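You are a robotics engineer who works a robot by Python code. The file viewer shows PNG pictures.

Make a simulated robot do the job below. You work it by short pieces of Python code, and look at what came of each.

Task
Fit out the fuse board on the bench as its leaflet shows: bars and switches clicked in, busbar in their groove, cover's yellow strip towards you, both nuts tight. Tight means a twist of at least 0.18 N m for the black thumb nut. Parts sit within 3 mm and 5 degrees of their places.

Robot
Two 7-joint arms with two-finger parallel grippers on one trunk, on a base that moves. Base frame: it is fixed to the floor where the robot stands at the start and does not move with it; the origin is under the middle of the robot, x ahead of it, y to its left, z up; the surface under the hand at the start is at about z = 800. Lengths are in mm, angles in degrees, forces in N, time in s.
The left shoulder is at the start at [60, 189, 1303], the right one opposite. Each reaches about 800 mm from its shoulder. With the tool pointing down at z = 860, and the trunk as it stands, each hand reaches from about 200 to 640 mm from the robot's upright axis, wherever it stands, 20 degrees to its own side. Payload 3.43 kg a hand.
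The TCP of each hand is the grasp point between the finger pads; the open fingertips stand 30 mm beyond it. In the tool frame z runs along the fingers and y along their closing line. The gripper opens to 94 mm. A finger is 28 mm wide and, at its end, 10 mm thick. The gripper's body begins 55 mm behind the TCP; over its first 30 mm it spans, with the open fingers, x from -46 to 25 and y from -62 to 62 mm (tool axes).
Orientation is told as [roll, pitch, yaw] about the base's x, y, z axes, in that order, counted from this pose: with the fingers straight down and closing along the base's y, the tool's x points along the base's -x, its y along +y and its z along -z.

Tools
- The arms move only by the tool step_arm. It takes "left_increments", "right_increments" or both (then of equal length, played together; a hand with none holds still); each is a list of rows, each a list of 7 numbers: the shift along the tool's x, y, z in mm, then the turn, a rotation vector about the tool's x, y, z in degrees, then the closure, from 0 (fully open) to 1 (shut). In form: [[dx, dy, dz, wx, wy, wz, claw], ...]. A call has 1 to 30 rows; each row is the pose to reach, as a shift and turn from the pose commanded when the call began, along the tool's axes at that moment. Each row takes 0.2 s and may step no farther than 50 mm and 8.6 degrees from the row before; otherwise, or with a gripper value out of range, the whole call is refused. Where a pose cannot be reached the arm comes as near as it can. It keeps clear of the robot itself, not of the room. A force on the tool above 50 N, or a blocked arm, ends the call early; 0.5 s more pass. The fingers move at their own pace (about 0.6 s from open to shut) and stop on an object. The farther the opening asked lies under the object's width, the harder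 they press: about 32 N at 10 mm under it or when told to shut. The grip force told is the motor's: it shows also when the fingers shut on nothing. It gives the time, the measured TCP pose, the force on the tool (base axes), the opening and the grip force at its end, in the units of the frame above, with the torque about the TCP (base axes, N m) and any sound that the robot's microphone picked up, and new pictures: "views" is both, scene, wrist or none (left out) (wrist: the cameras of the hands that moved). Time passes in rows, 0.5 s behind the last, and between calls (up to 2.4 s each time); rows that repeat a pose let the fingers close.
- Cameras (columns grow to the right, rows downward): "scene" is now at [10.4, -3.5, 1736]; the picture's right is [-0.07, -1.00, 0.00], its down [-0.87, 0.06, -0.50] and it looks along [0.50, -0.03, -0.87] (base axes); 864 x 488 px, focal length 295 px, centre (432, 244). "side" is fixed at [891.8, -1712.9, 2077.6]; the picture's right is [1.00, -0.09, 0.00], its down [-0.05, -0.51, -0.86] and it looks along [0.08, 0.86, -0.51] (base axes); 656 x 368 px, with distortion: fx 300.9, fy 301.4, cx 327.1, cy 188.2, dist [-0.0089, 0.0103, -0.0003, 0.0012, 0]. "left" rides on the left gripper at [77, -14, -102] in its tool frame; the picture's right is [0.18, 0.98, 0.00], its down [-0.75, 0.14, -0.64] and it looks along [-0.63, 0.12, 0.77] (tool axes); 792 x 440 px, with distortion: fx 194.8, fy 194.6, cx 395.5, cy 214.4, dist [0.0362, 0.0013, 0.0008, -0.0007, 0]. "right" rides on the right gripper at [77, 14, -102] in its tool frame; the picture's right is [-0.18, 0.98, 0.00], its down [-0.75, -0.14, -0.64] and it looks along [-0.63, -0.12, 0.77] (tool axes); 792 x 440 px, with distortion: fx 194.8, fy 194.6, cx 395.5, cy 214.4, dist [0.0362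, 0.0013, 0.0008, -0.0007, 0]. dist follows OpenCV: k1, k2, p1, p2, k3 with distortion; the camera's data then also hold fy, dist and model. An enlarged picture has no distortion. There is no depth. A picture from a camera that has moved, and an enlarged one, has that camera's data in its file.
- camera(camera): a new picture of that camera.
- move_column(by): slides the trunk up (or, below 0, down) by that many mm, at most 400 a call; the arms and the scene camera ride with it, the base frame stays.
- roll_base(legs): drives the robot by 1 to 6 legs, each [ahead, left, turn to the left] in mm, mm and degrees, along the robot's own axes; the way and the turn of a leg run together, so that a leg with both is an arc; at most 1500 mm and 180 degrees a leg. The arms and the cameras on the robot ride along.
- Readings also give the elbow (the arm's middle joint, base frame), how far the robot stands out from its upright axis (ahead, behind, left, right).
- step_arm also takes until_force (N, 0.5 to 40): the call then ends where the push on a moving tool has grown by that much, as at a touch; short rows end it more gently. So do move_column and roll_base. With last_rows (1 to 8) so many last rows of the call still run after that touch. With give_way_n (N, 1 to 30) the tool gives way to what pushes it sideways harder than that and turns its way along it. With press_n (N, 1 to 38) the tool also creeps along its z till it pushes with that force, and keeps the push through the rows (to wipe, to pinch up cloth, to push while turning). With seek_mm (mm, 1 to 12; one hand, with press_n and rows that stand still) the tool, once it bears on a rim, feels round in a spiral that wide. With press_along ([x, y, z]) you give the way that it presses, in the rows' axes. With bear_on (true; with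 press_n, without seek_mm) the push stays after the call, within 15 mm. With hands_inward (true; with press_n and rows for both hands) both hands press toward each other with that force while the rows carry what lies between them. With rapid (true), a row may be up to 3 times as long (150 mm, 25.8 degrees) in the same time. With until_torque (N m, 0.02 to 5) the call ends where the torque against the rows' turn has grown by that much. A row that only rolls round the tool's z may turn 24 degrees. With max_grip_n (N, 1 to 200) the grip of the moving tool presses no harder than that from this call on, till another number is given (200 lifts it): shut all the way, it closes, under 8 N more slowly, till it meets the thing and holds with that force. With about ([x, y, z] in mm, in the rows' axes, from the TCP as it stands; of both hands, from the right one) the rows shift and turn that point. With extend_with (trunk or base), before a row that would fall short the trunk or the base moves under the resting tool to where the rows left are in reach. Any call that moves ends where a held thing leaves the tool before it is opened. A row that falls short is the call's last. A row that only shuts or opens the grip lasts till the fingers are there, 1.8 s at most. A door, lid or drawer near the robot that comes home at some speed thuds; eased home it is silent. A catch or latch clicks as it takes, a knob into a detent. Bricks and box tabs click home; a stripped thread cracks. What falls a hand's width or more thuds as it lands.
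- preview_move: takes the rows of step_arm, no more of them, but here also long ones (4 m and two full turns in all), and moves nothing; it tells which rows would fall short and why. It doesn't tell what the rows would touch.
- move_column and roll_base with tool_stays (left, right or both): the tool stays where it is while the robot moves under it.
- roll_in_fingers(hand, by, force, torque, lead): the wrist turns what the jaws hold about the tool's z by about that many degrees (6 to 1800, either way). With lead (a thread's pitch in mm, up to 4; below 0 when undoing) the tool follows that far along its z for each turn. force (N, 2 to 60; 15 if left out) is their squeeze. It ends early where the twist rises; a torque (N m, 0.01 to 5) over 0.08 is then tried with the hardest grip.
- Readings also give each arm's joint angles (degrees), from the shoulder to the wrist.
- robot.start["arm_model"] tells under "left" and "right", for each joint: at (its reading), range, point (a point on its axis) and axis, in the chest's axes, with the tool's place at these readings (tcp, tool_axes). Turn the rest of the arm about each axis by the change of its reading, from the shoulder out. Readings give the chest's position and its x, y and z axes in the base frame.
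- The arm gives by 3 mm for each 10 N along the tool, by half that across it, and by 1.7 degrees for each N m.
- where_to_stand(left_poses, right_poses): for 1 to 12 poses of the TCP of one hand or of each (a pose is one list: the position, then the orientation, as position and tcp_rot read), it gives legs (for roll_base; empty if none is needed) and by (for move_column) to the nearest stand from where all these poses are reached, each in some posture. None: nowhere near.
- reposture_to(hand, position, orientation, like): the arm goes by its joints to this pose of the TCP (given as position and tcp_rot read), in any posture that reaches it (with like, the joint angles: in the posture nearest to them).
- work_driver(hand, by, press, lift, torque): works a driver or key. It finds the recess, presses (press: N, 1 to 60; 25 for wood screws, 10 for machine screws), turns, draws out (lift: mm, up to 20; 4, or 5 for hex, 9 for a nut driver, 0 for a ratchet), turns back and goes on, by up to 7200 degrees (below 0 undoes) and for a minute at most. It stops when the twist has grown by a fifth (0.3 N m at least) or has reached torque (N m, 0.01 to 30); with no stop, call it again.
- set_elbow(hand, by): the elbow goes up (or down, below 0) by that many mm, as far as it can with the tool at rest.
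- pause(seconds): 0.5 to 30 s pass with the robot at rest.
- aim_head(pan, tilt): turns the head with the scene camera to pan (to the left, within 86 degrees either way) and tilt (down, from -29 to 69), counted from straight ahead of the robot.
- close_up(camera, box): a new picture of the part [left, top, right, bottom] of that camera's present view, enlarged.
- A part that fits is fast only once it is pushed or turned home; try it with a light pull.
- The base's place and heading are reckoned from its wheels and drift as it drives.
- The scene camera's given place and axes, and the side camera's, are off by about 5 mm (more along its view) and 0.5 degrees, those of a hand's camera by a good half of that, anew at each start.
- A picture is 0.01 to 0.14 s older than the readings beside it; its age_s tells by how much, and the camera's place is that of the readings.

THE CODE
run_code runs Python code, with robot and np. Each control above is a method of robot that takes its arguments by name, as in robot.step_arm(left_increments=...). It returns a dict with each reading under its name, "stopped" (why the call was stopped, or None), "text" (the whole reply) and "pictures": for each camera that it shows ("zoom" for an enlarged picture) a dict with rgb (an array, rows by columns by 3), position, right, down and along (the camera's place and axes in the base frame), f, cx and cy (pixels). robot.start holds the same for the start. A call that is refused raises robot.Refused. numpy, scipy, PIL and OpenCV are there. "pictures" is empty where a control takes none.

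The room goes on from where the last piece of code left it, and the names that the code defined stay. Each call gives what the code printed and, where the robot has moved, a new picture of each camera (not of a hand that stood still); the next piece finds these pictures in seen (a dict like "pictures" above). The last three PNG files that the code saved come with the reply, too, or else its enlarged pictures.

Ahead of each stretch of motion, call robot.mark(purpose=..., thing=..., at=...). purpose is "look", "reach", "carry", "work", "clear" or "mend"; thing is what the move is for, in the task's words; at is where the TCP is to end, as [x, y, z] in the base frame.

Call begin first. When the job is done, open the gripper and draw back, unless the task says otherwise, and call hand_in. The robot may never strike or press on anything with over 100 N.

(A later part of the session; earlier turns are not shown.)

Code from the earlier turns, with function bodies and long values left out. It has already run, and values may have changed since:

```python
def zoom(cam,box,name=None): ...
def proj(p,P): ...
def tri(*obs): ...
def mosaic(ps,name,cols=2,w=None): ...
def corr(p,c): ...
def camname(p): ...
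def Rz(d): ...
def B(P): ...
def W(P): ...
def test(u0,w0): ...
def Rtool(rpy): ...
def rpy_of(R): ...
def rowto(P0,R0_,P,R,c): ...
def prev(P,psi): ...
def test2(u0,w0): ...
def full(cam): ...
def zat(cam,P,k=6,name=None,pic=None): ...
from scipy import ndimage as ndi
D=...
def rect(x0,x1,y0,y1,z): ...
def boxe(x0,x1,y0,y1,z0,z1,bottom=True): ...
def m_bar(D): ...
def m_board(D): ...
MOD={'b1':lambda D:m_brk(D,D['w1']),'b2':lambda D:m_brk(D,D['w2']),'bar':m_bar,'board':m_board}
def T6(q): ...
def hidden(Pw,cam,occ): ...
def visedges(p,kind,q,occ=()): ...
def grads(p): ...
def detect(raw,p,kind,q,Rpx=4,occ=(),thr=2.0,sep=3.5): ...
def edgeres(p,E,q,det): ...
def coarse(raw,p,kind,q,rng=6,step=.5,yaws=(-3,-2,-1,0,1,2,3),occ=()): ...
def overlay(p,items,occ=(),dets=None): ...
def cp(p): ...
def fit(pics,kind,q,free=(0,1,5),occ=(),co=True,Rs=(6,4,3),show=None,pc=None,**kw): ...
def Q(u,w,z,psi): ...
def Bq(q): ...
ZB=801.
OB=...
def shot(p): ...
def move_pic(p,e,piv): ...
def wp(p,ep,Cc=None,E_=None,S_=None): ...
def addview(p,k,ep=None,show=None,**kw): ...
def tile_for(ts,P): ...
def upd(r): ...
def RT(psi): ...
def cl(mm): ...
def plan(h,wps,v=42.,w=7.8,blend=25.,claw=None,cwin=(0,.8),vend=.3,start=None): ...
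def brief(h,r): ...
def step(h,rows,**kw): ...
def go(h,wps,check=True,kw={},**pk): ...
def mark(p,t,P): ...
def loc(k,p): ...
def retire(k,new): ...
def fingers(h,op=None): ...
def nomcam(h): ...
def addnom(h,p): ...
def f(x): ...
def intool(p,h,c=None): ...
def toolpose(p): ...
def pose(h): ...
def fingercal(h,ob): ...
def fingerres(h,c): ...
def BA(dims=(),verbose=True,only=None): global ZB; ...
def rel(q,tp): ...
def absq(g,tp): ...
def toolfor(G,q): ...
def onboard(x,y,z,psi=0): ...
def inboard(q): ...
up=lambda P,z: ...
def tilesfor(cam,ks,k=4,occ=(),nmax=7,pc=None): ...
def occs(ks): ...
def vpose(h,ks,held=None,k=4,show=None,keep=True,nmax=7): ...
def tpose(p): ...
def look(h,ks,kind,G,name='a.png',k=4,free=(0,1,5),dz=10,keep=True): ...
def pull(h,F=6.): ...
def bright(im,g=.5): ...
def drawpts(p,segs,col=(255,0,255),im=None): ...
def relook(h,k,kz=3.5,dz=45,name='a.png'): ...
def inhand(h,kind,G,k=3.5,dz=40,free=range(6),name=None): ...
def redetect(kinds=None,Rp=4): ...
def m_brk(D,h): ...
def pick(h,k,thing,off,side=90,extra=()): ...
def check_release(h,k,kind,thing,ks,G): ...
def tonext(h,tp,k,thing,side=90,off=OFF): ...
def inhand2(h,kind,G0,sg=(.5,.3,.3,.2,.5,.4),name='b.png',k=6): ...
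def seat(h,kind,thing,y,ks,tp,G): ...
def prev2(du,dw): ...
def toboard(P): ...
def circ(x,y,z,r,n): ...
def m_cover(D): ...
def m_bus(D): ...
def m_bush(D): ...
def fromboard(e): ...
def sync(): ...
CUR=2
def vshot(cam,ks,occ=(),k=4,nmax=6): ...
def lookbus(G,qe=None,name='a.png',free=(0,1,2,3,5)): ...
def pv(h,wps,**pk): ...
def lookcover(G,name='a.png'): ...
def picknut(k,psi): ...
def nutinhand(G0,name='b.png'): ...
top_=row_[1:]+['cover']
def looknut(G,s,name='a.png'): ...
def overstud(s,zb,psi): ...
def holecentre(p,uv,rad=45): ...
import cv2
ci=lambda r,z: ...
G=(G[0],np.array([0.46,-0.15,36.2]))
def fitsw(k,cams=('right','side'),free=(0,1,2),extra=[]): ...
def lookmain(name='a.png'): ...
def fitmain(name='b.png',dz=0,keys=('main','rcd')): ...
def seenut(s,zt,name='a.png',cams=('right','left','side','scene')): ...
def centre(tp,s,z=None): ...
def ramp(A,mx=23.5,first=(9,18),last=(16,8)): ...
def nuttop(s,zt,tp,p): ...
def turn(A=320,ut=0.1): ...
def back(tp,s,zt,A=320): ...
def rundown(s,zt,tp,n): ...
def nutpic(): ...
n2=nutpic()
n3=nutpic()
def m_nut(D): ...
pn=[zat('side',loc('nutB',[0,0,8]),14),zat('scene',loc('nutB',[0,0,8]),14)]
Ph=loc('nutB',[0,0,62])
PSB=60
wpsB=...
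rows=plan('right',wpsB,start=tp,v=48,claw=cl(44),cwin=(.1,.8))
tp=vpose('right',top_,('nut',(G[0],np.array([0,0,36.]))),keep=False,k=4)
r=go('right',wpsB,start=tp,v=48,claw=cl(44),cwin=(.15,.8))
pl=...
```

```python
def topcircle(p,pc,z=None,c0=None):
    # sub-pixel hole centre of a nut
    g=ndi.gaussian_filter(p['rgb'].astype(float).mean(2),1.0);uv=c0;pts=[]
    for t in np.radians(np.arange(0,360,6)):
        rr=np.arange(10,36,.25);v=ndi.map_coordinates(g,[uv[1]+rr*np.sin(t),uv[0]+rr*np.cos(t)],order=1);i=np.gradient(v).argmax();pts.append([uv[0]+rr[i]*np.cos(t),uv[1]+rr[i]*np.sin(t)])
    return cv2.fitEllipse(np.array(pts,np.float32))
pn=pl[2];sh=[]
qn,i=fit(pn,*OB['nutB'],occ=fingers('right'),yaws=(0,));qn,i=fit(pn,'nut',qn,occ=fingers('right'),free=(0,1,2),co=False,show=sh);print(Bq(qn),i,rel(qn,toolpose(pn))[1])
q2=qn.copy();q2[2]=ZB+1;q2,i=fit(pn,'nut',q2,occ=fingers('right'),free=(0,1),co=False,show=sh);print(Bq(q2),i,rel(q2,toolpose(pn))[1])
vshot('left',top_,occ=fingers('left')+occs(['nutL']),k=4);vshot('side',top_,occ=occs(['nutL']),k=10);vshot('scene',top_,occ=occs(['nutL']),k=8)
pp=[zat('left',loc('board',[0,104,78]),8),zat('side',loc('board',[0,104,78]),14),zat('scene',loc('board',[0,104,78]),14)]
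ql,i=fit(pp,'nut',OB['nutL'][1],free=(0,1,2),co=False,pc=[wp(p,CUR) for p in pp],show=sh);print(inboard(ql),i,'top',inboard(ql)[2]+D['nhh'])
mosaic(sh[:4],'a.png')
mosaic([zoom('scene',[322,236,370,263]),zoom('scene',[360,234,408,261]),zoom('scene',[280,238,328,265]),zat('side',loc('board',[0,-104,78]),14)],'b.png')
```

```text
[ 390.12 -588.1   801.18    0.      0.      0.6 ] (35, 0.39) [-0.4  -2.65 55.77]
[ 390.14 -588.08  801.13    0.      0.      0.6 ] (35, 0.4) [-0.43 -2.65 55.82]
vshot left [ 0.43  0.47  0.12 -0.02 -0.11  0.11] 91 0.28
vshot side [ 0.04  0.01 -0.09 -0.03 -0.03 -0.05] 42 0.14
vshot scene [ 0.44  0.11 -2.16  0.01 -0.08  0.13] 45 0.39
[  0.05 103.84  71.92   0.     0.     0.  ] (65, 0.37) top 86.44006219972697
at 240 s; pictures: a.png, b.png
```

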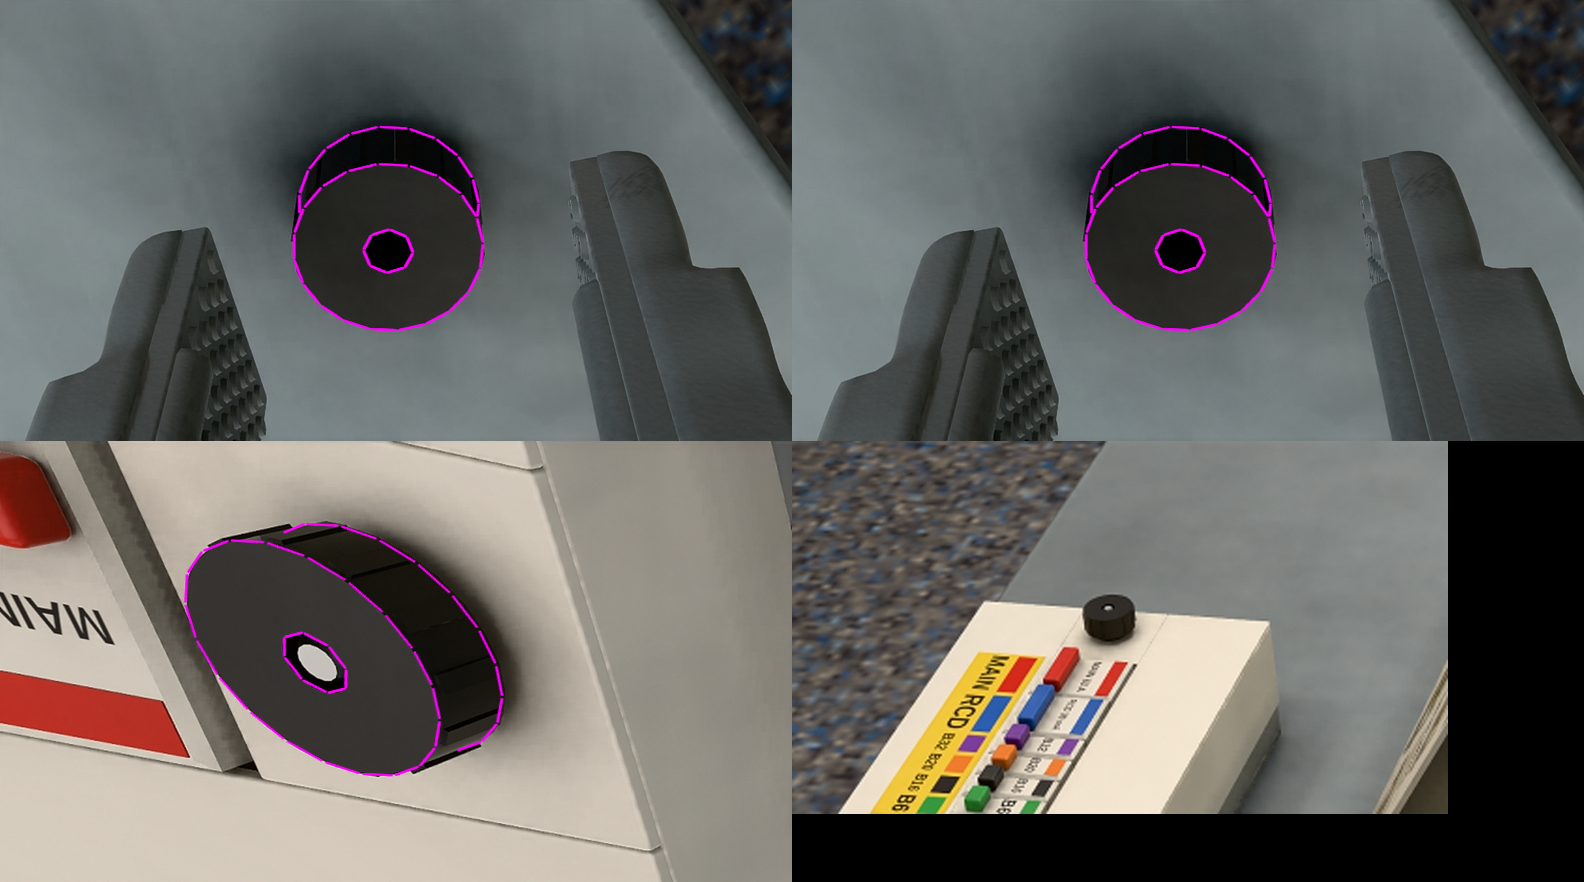

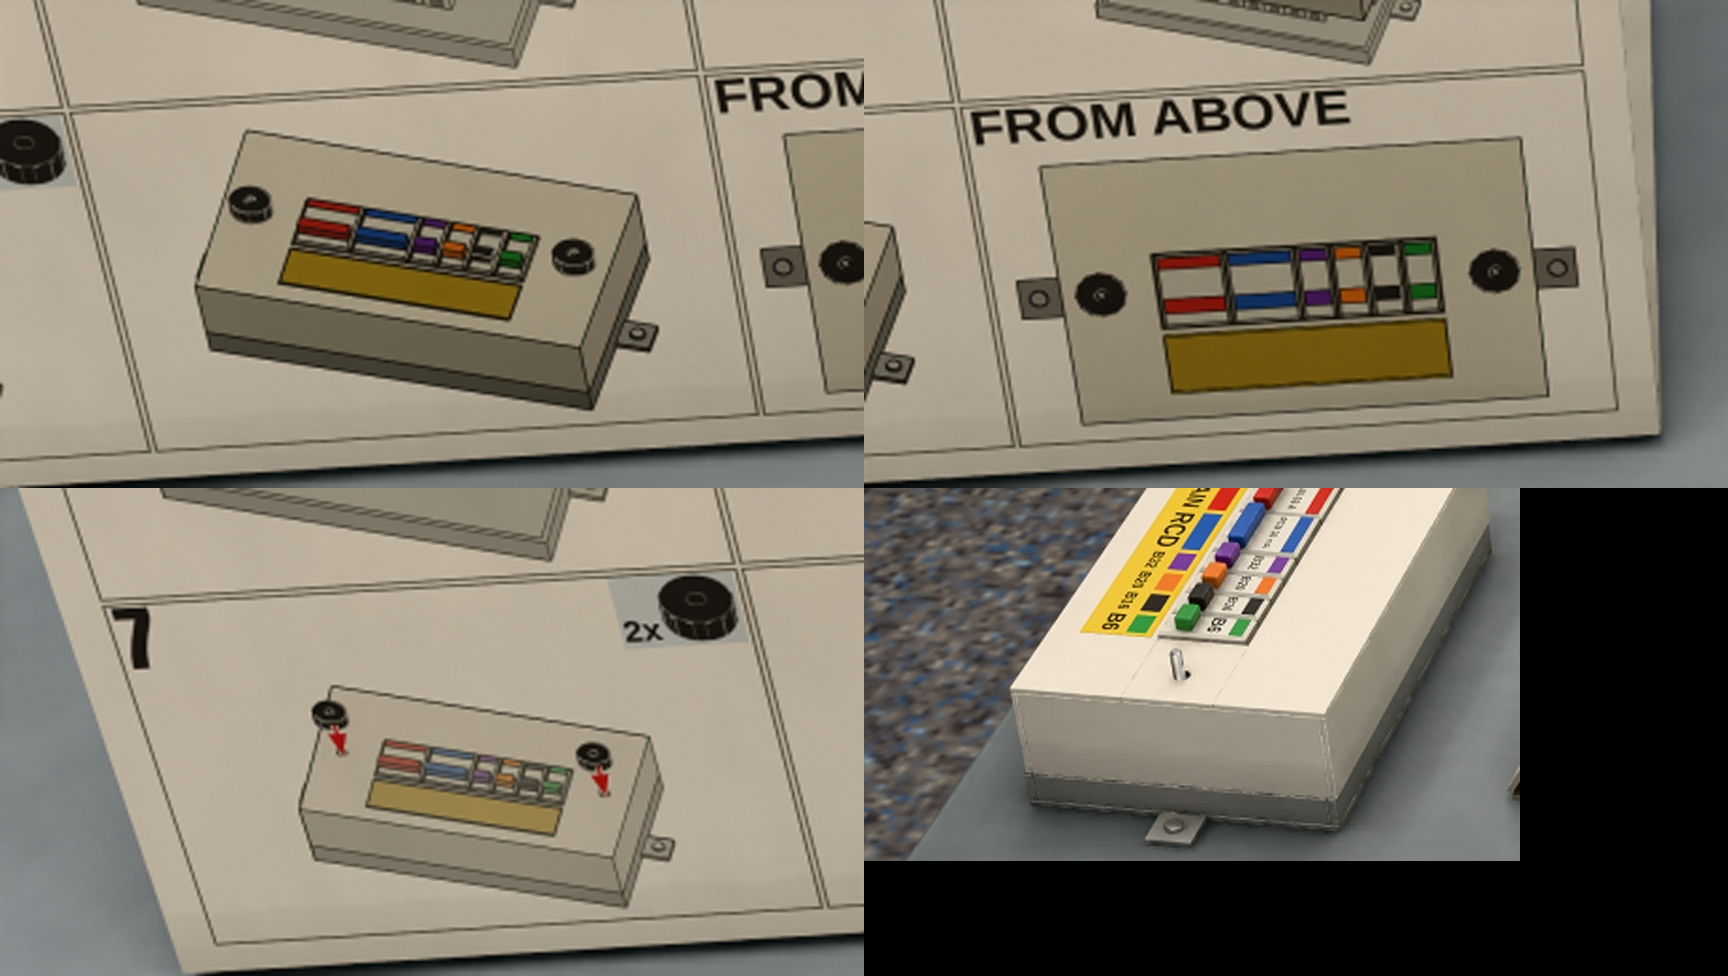

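```python
dh=16-D['nhh'];D['nhh']=16.
ql[2]-=dh;OB['nutL']=('nut',ql);qn[2]-=dh
g=rel(qn,toolpose(pn))[1];d=g-[0,0,38.];print(d)
mark('reach','thumb nut',loc(qn,[0,0,38]))
r=step('right',[[float(d[0]*a),float(d[1]*a),float(d[2]*b),0,0,0,cl(c)] for a,b,c in ((.7,.3,41),(1,.75,37),(1,1,34))])
G0=(G[0],np.array([0,0,38.]));g=nutinhand(G0,'c.png')[1];d=[float(x) for x in g-[0,0,38.]];assert np.abs(d).max()<2.5
r=step('right',[d+[0,0,0,cl(31)],d+[0,0,0,1.0]]);assert 23<r['right_opening']<28
G=(G0[0],nutinhand(G0,'b.png')[1]);retire('nutB','nutB0')
```

```text
[-0.39 -2.65 19.25]
right t 240.7 pos [ 389.59 -587.77  837.72] rot [ 0.32 -0.44 59.96] F [ 1.19  0.17 -0.6 ] T [-0.   -0.03 -0.02] open 34.5 grip 0.1 | stop: None | ["right joints allow a turn about the tool's z of: [300.0, -40.0]"]
nut in hand [-0.7  -0.22 38.04] (35, 0.39)
right t 241.5 pos [ 390.45 -587.33  839.24] rot [-0.06 -0.54 59.92] F [ 0.28 -0.35 -0.3 ] T [ 0.01 -0.01  0.  ] open 24.5 grip 32.4 | stop: None | ["right joints allow a turn about the tool's z of: [300.0, -40.0]"]
nut in hand [-0.25 -0.02 38.3 ] (28, 0.26)
at 242 s; pictures: scene, right, side, c.png, b.png
```

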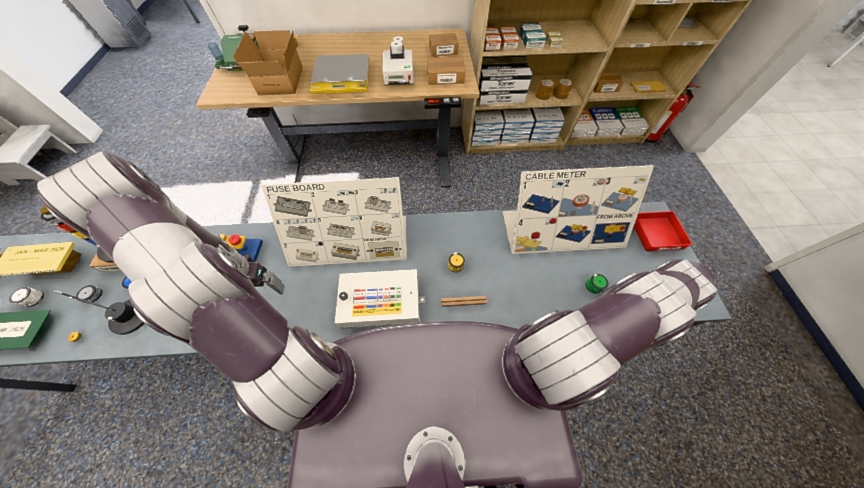

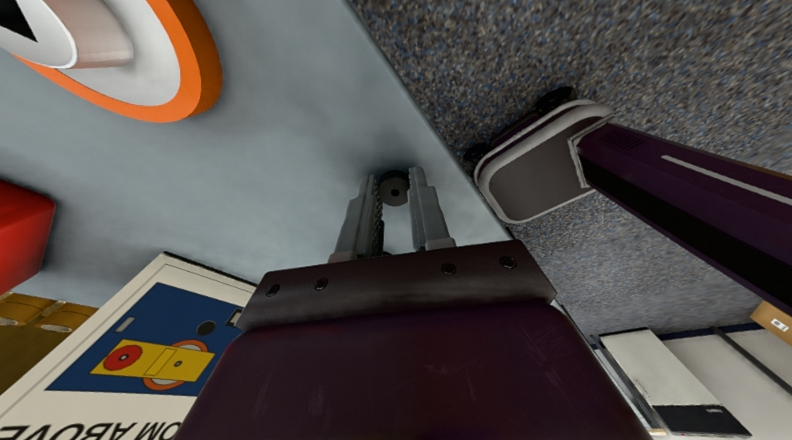

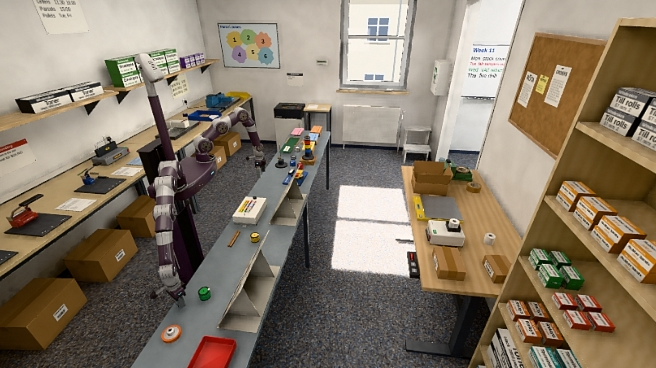

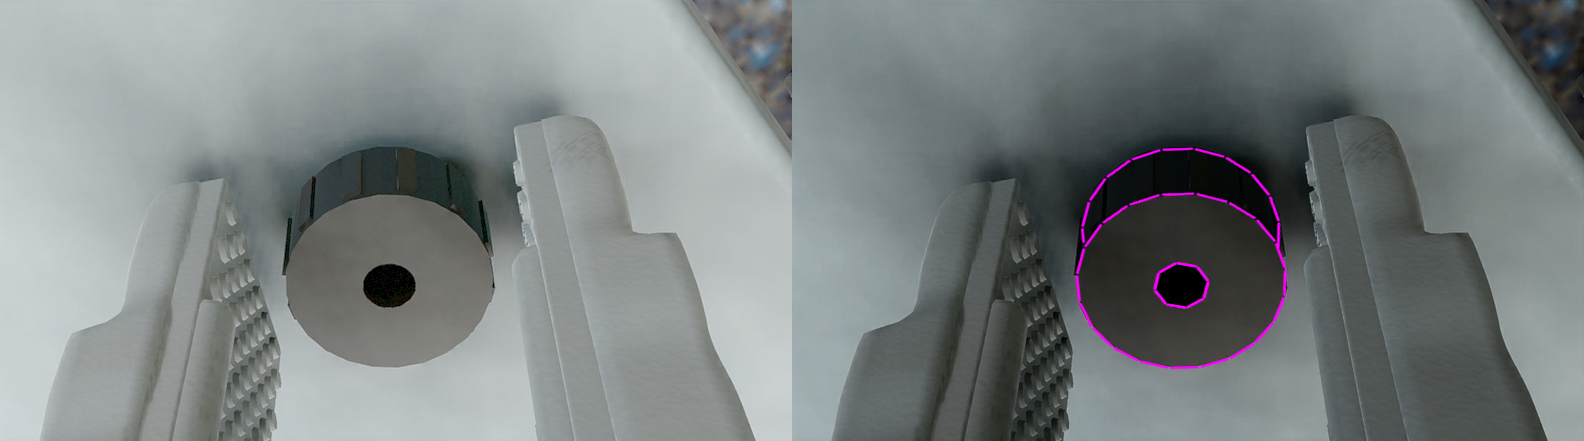

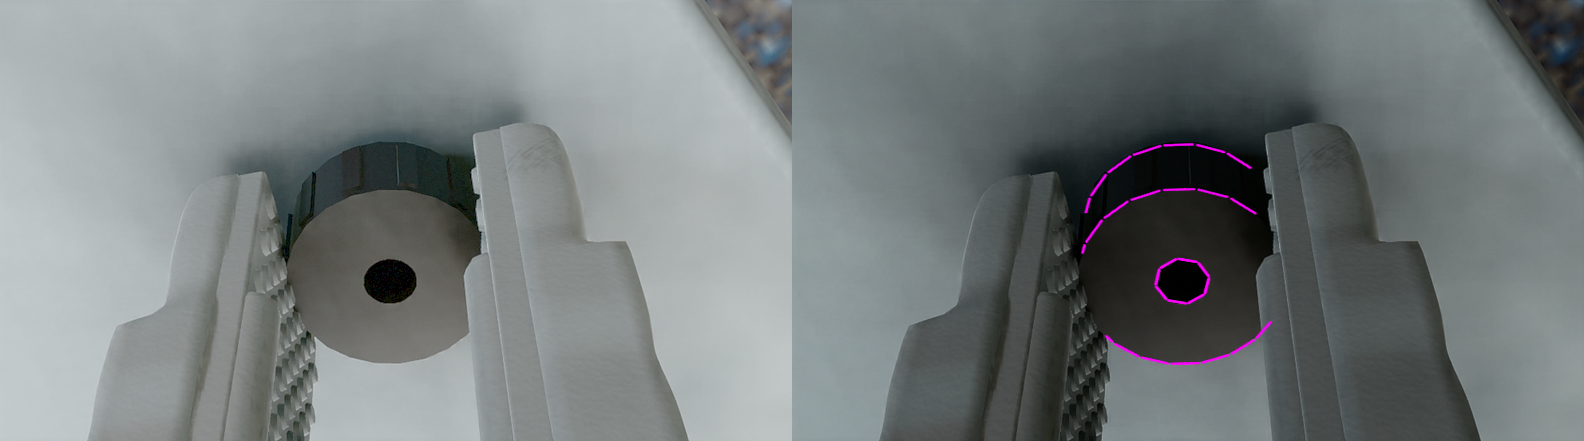

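```python
def overstud(s,zb,psi):
    R=RT(psi);return loc('board',[0.1,s*103.9,zb])-R@G[1],R
tp=pose('right');PS2=195
Pe,Re=overstud(-1,96,PS2)
wps=[(up(tp[0],895),tp[1]),(W([420,-540,940]),RT(68)),(W([545,-300,955]),RT(112)),(W([550,-30,962]),RT(160)),(W([482,98,960]),RT(PS2)),(Pe,Re)]
print(pv('right',wps,v=48))
mark('carry','thumb nut',overstud(-1,74.3,PS2)[0])
r=go('right',wps,v=48);print(r['right_joint angles'])
G=(G[0],nutinhand(G,'b.png')[1])
def looknut(G,s,name='a.png'):
    tp=vpose('right',top_,('nut',G),keep=False,k=4);qe=absq(G,tp);print('nut',inboard(qe))
    ps=[zat('right',loc('board',[0,s*104,82]),6),zat('left',loc('board',[0,s*104,90]),14),zat('side',loc('board',[0,s*104,85]),14),zat('scene',loc('board',[0,s*104,85]),14)]
    ims=[drawpts(wp(p,CUR),[(loc('board',[0.1,s*103.9,70.3]),loc('board',[0.1,s*103.9,86.3]))],(0,255,0),overlay(wp(p,CUR),[('nut',qe),OB['cover']],fingers('right'))) for p in ps]
    mosaic(ims,name);return tp,qe,ps
tp,q,ps=looknut(G,-1)
```

```text
(21, 'every row is in reach')
right t 246.9 pos [476.38 109.5  932.93] rot [   0.15    0.1  -165.19] F [ 0.13 -0.59  0.1 ] T [-0.01  0.02 -0.02] open 24.5 grip 32.4 | stop: None | ["right joints allow a turn about the tool's z of: [320.0, -10.0]"]
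[-40.2, 46.5, 41.3, 80.9, -0.4, 11.3, -154.3]
nut in hand [ 0.07 -0.   38.03] (27, 0.46)
vpose [ 0.83  0.66 -1.23  0.06  0.16  0.12] n 119 med 0.31
nut [   3.49 -102.27   93.78    0.08   -0.06 -164.82]
at 247 s; pictures: scene, right, side, b.png, a.png
```

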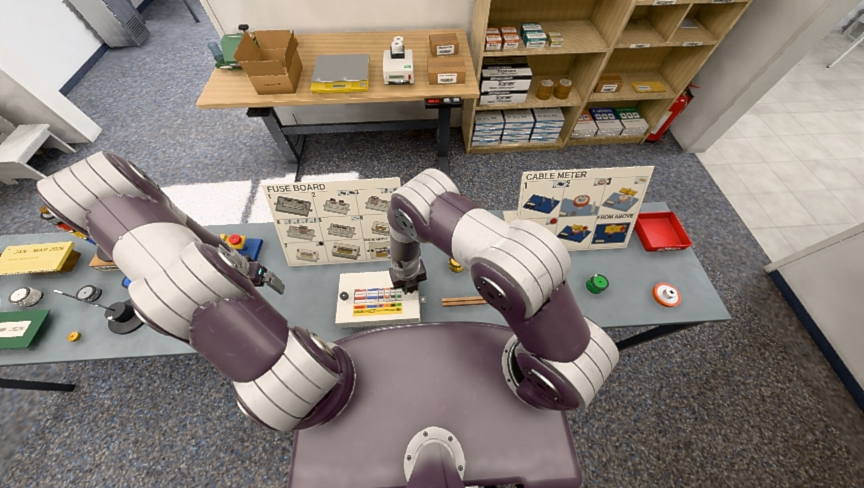

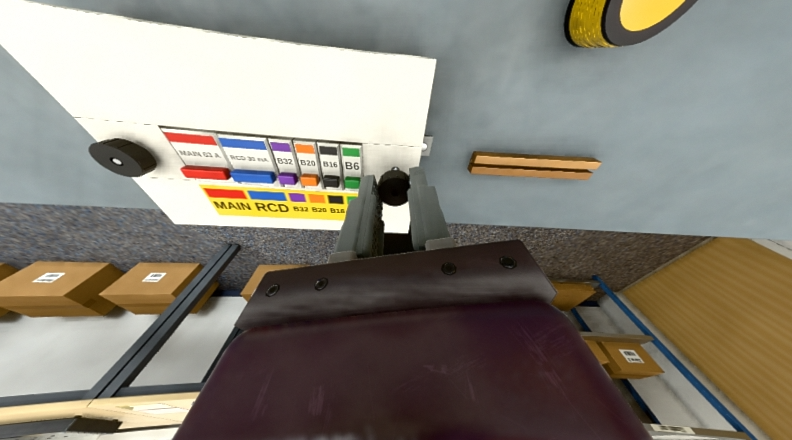

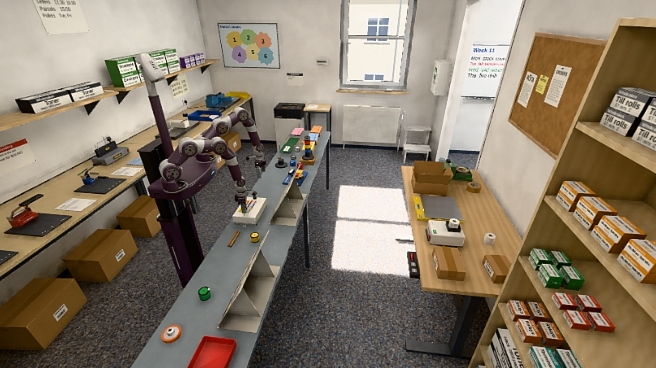

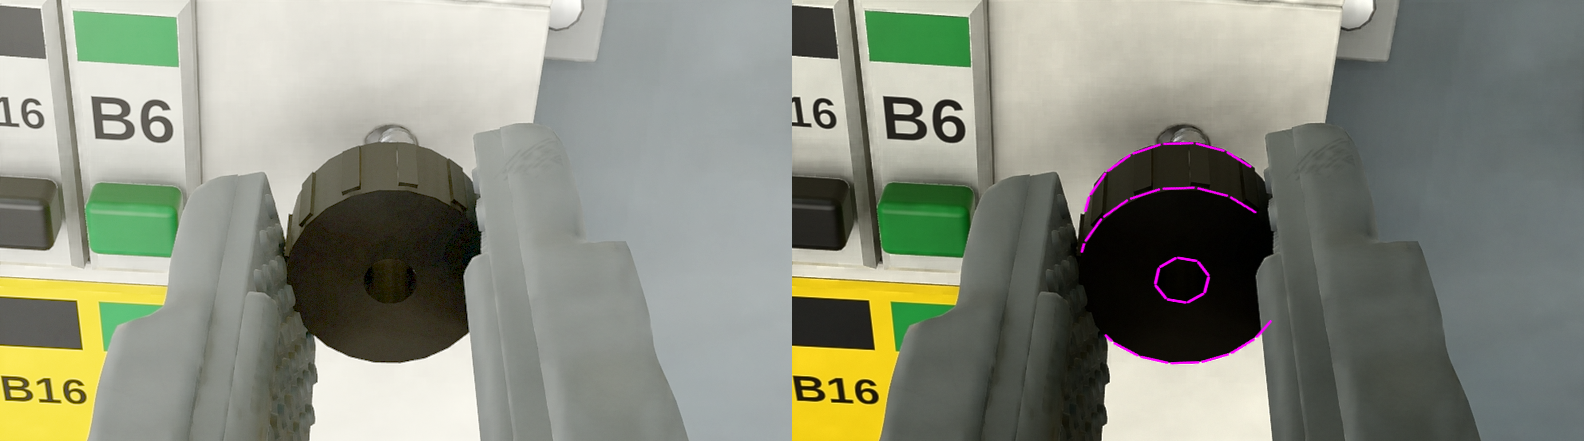

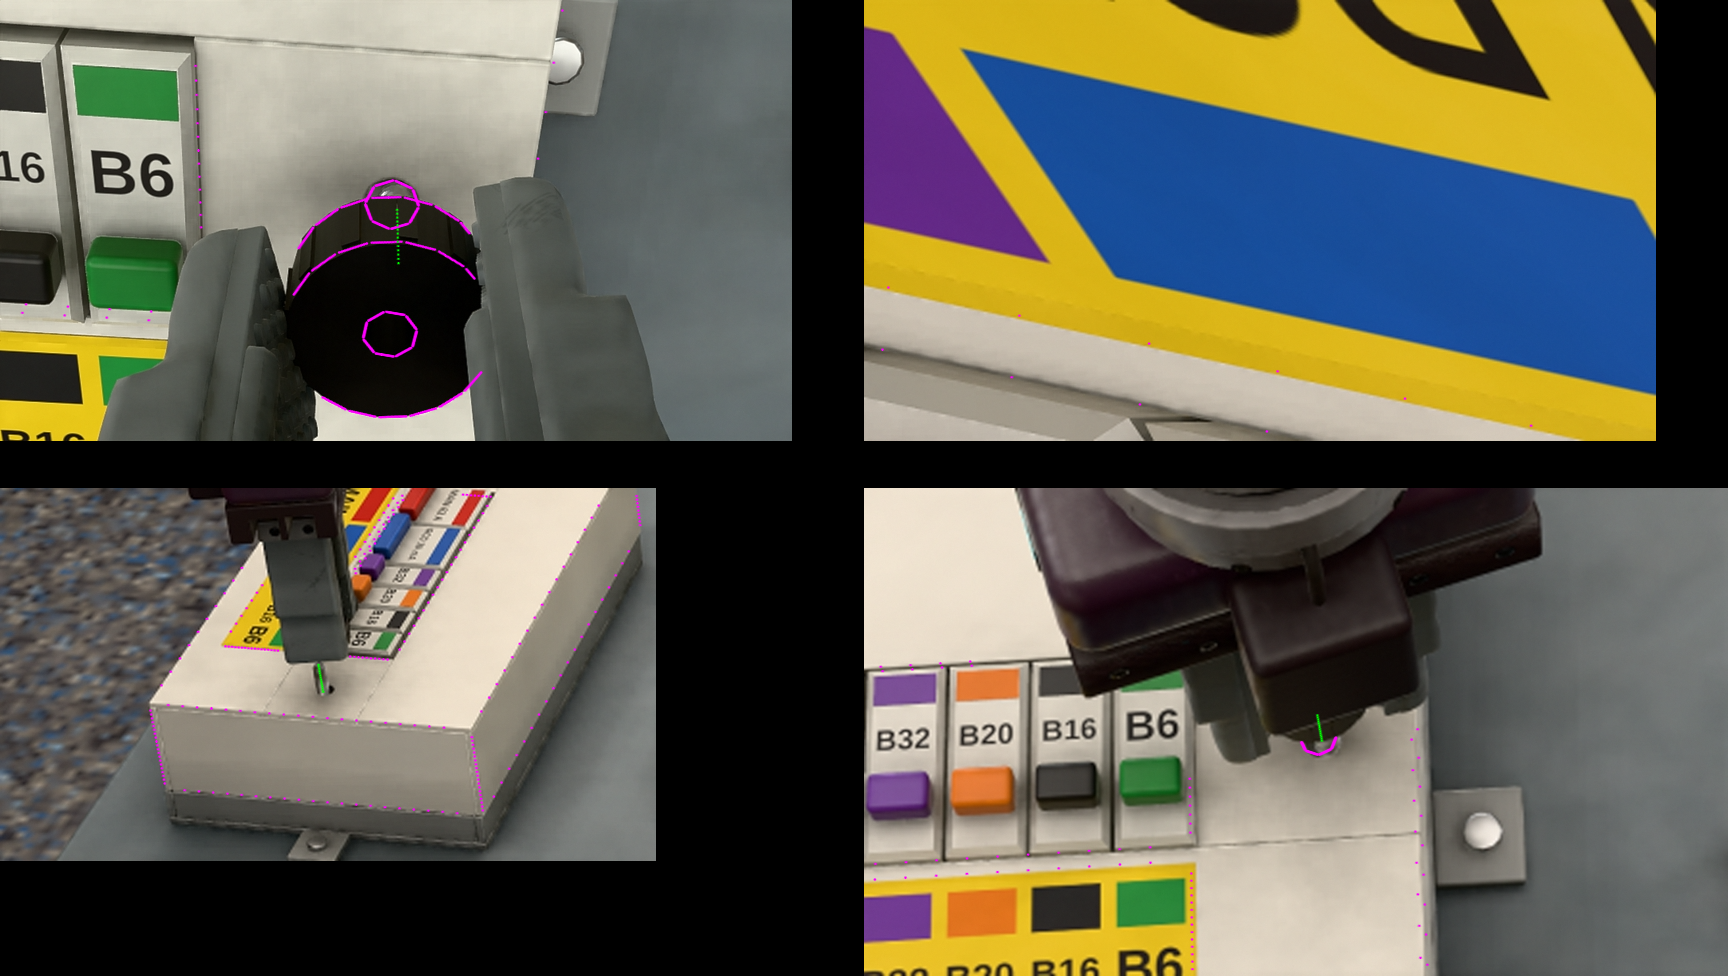

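```python
G=(G[0],np.array([-0.1,0,38.15]))
r=go('right',[overstud(-1,91,PS2),overstud(-1,87.6,PS2)],start=tp,v=4,blend=1,vend=.6)
tp,q,ps=looknut(G,-1,'b.png');e=inboard(q)
assert abs(e[0]-.1)<1.5 and abs(e[1]+103.9)<1.5
r=go('right',[overstud(-1,e[2]-0.8,PS2),overstud(-1,72,PS2)],start=tp,v=1.8,blend=.3,vend=1,kw=dict(until_force=3))
tp,q,ps=looknut(G,-1)
```

```text
right t 248.0 pos [474.08 108.23 927.12] rot [   0.14    0.04 -165.14] F [0.28 0.58 0.6 ] T [ 0.03 -0.02 -0.01] open 24.5 grip 31.6 | stop: None | ["right joints allow a turn about the tool's z of: [320.0, -10.0]"]
vpose [-0.37  1.06 -0.55 -0.13 -0.02  0.13] n 120 med 0.27
nut [   0.24 -103.85   88.24    0.27    0.05 -164.77]
right t 250.3 pos [473.59 107.89 913.84] rot [  -0.26    0.02 -165.2 ] F [ 1.21  0.99 -1.  ] T [-0.03  0.01  0.  ] open 24.8 grip 31.8 | stop: stopped in row 9 (right hand): the force on the tool changed by as much as was asked; the commanded pose now lies on the row's line, as far along as the tool got | ["right joints allow a turn about the tool's z of: [330.0, -10.0]", "stopped in row 9 (right hand): the force on the tool changed by as much as was asked; the commanded pose now lies on the row's line, as far along as the tool got"]
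vpose [ 0.41  0.8  -0.25 -0.13 -0.08  0.2 ] n 118 med 0.28
nut [   0.65 -104.09   75.17   -0.12    0.09 -164.75]
at 250 s; pictures: scene, right, side, b.png, a.png
```

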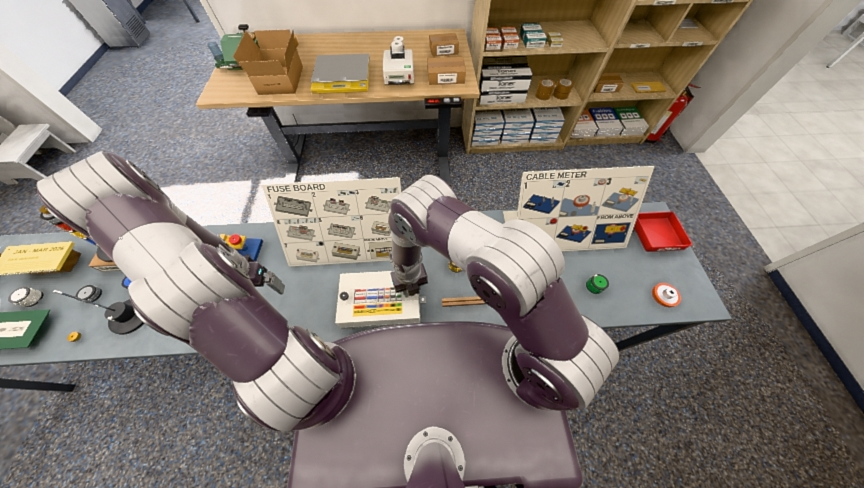

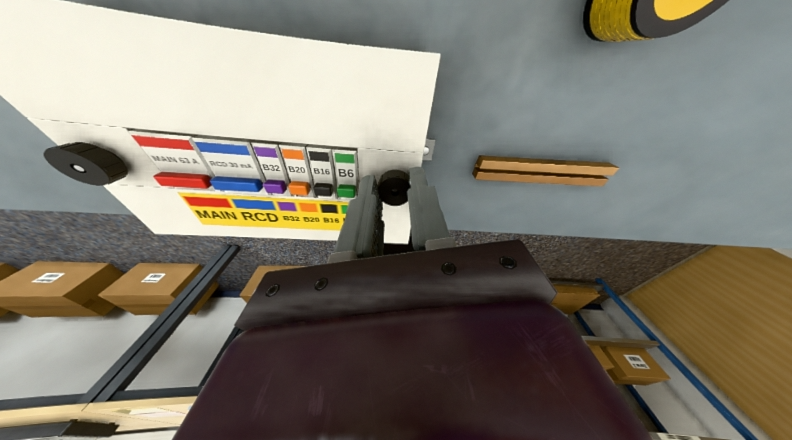

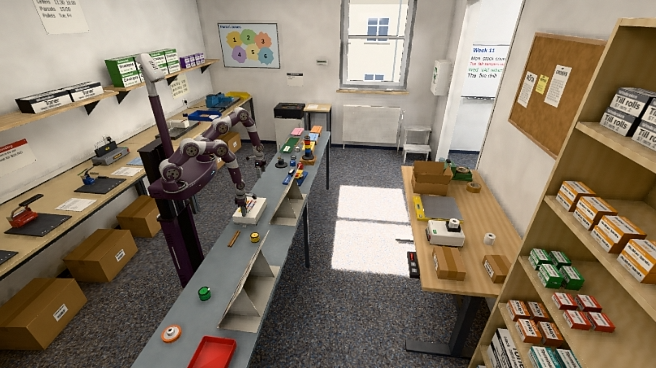

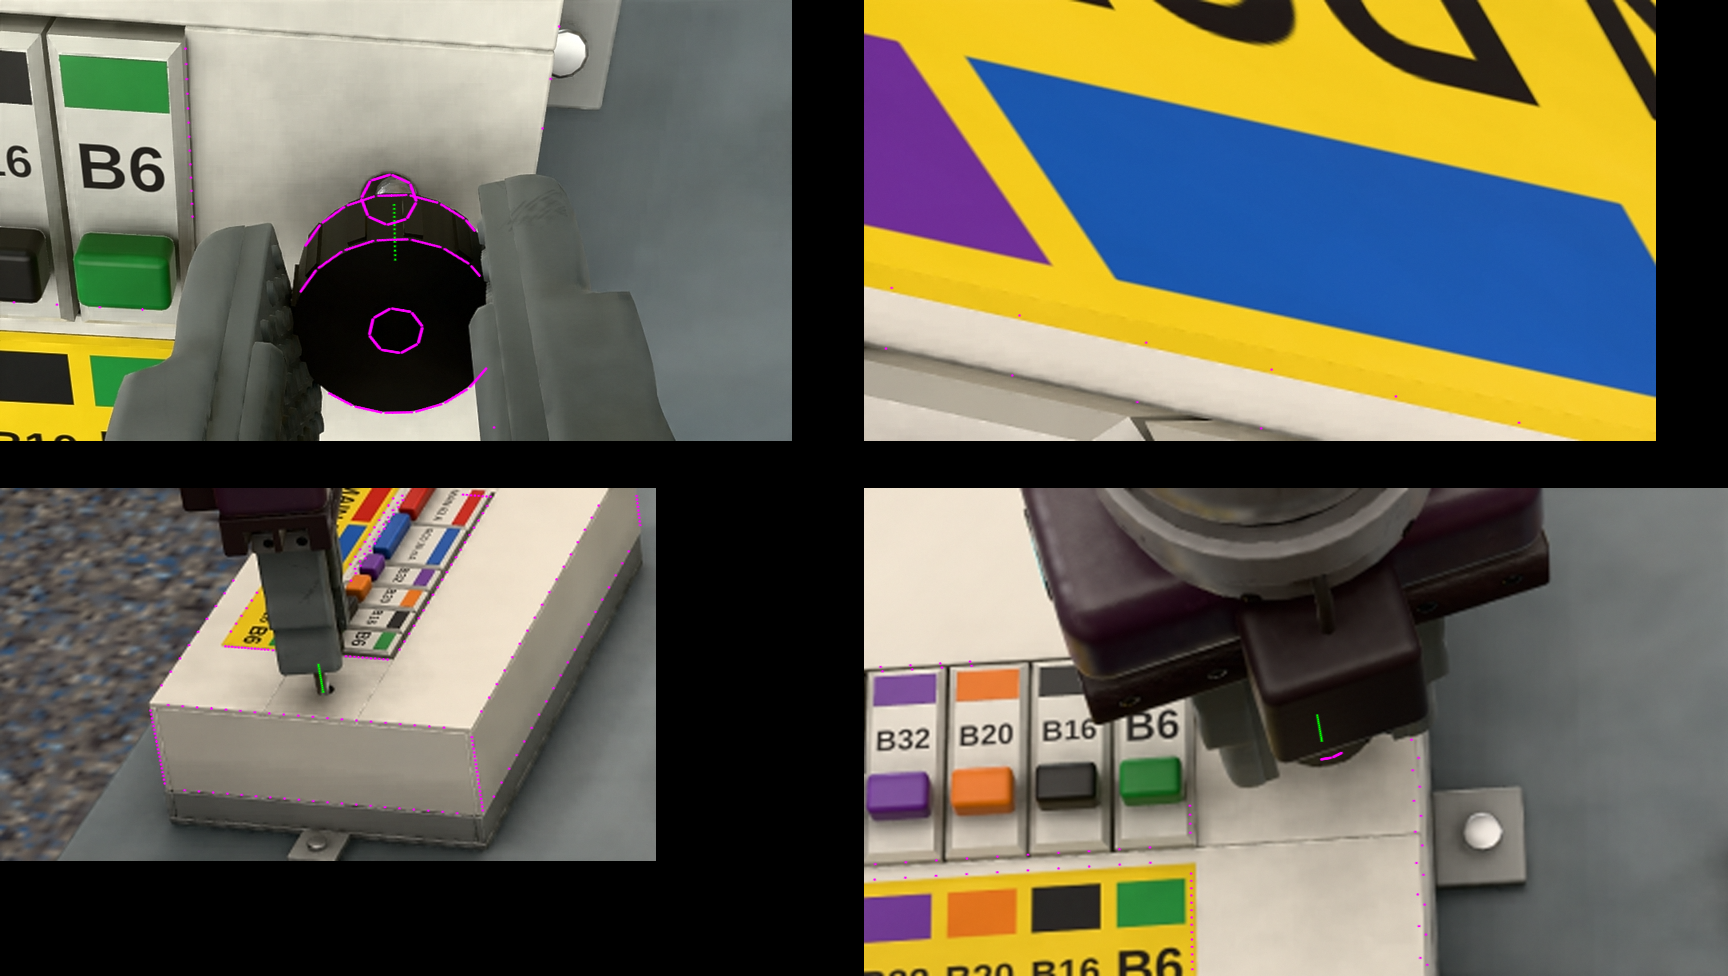

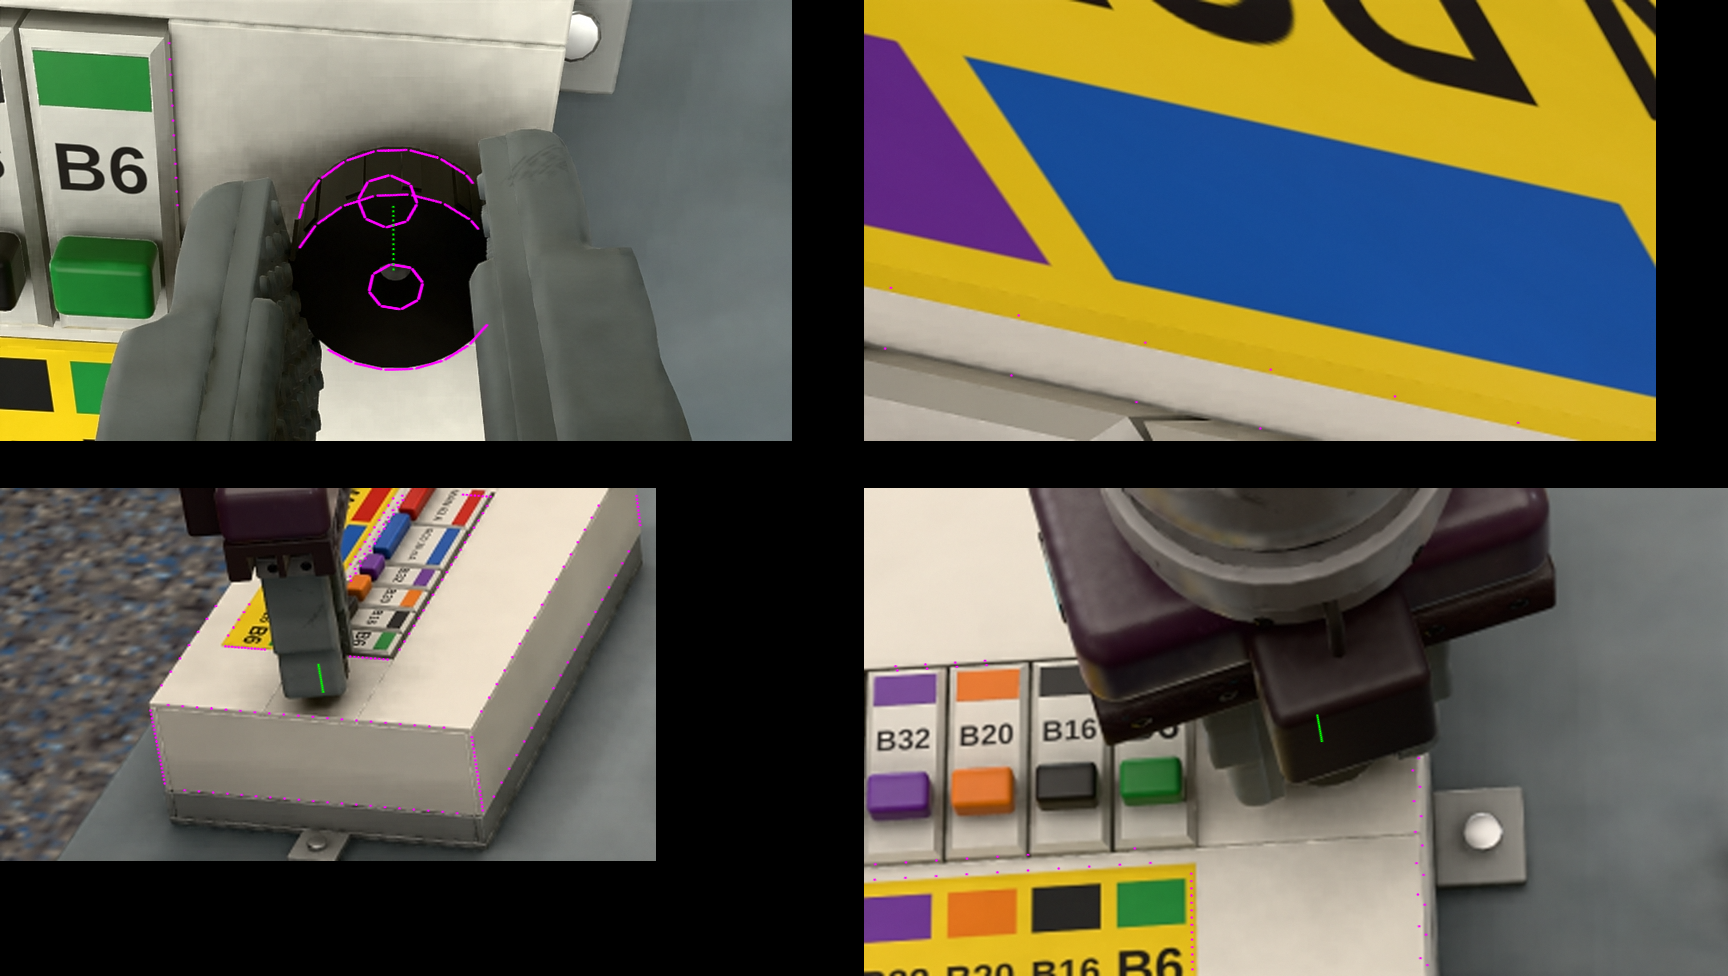

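```python
def seenut(s,zt,name='a.png'):
    tp=vpose('right',top_,('nut',(G[0],np.array([0,0,38.]))),keep=False,k=4);print('tcp',toboard(tp[0]))
    ps=[zat('right',loc('board',[0,s*104,82]),6),zat('right',loc('board',[0,s*85,78]),3),zat('side',loc('board',[0,s*104,82]),14),zat('scene',loc('board',[0,s*104,82]),14)]
    im=drawpts(wp(ps[0],CUR),[(loc('board',[0.1,s*103.9,70.3]),loc('board',[0.1,s*103.9,86.3]))],(0,255,0),overlay(wp(ps[0],CUR),[('nut',onboard(0.1,s*103.9,zt-D['nhh']))],fingers('right')))
    mosaic([im]+[overlay(wp(p,CUR),[OB['b6'],OB['b16']],fingers('right')+occs(top_)) for p in ps[1:]],name);return tp,ps
mark('work','thumb nut',loc('board',[0.1,-103.9,111.6]))
c=centre(tp,-1);c=[c[0]*.8,c[1]*.8,0.]
rows=[c+[0,0,float(a),1.0] for a in ramp(320,first=(7,17))]
t=robot.preview_move(right_increments=rows)['text'];assert 'every row' in t,t
r=step('right',rows,press_n=4,until_torque=0.15)
tp,ps=seenut(-1,89.5)
```

```text
right t 254.1 pos [473.88 108.35 913.92] rot [  -0.21    0.25 -125.51] F [ 3.09 -1.46  7.  ] T [-0.08 -0.16 -0.02] open 23.1 grip 32.7 | stop: None | ["right joints allow a turn about the tool's z of: [10.0, -330.0]"]
vpose [-0.08  0.51 -1.7  -0.08 -0.02  0.21] n 119 med 0.32
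tcp [   0.66 -103.96  112.13]
at 254 s; pictures: scene, right, side, a.png
```

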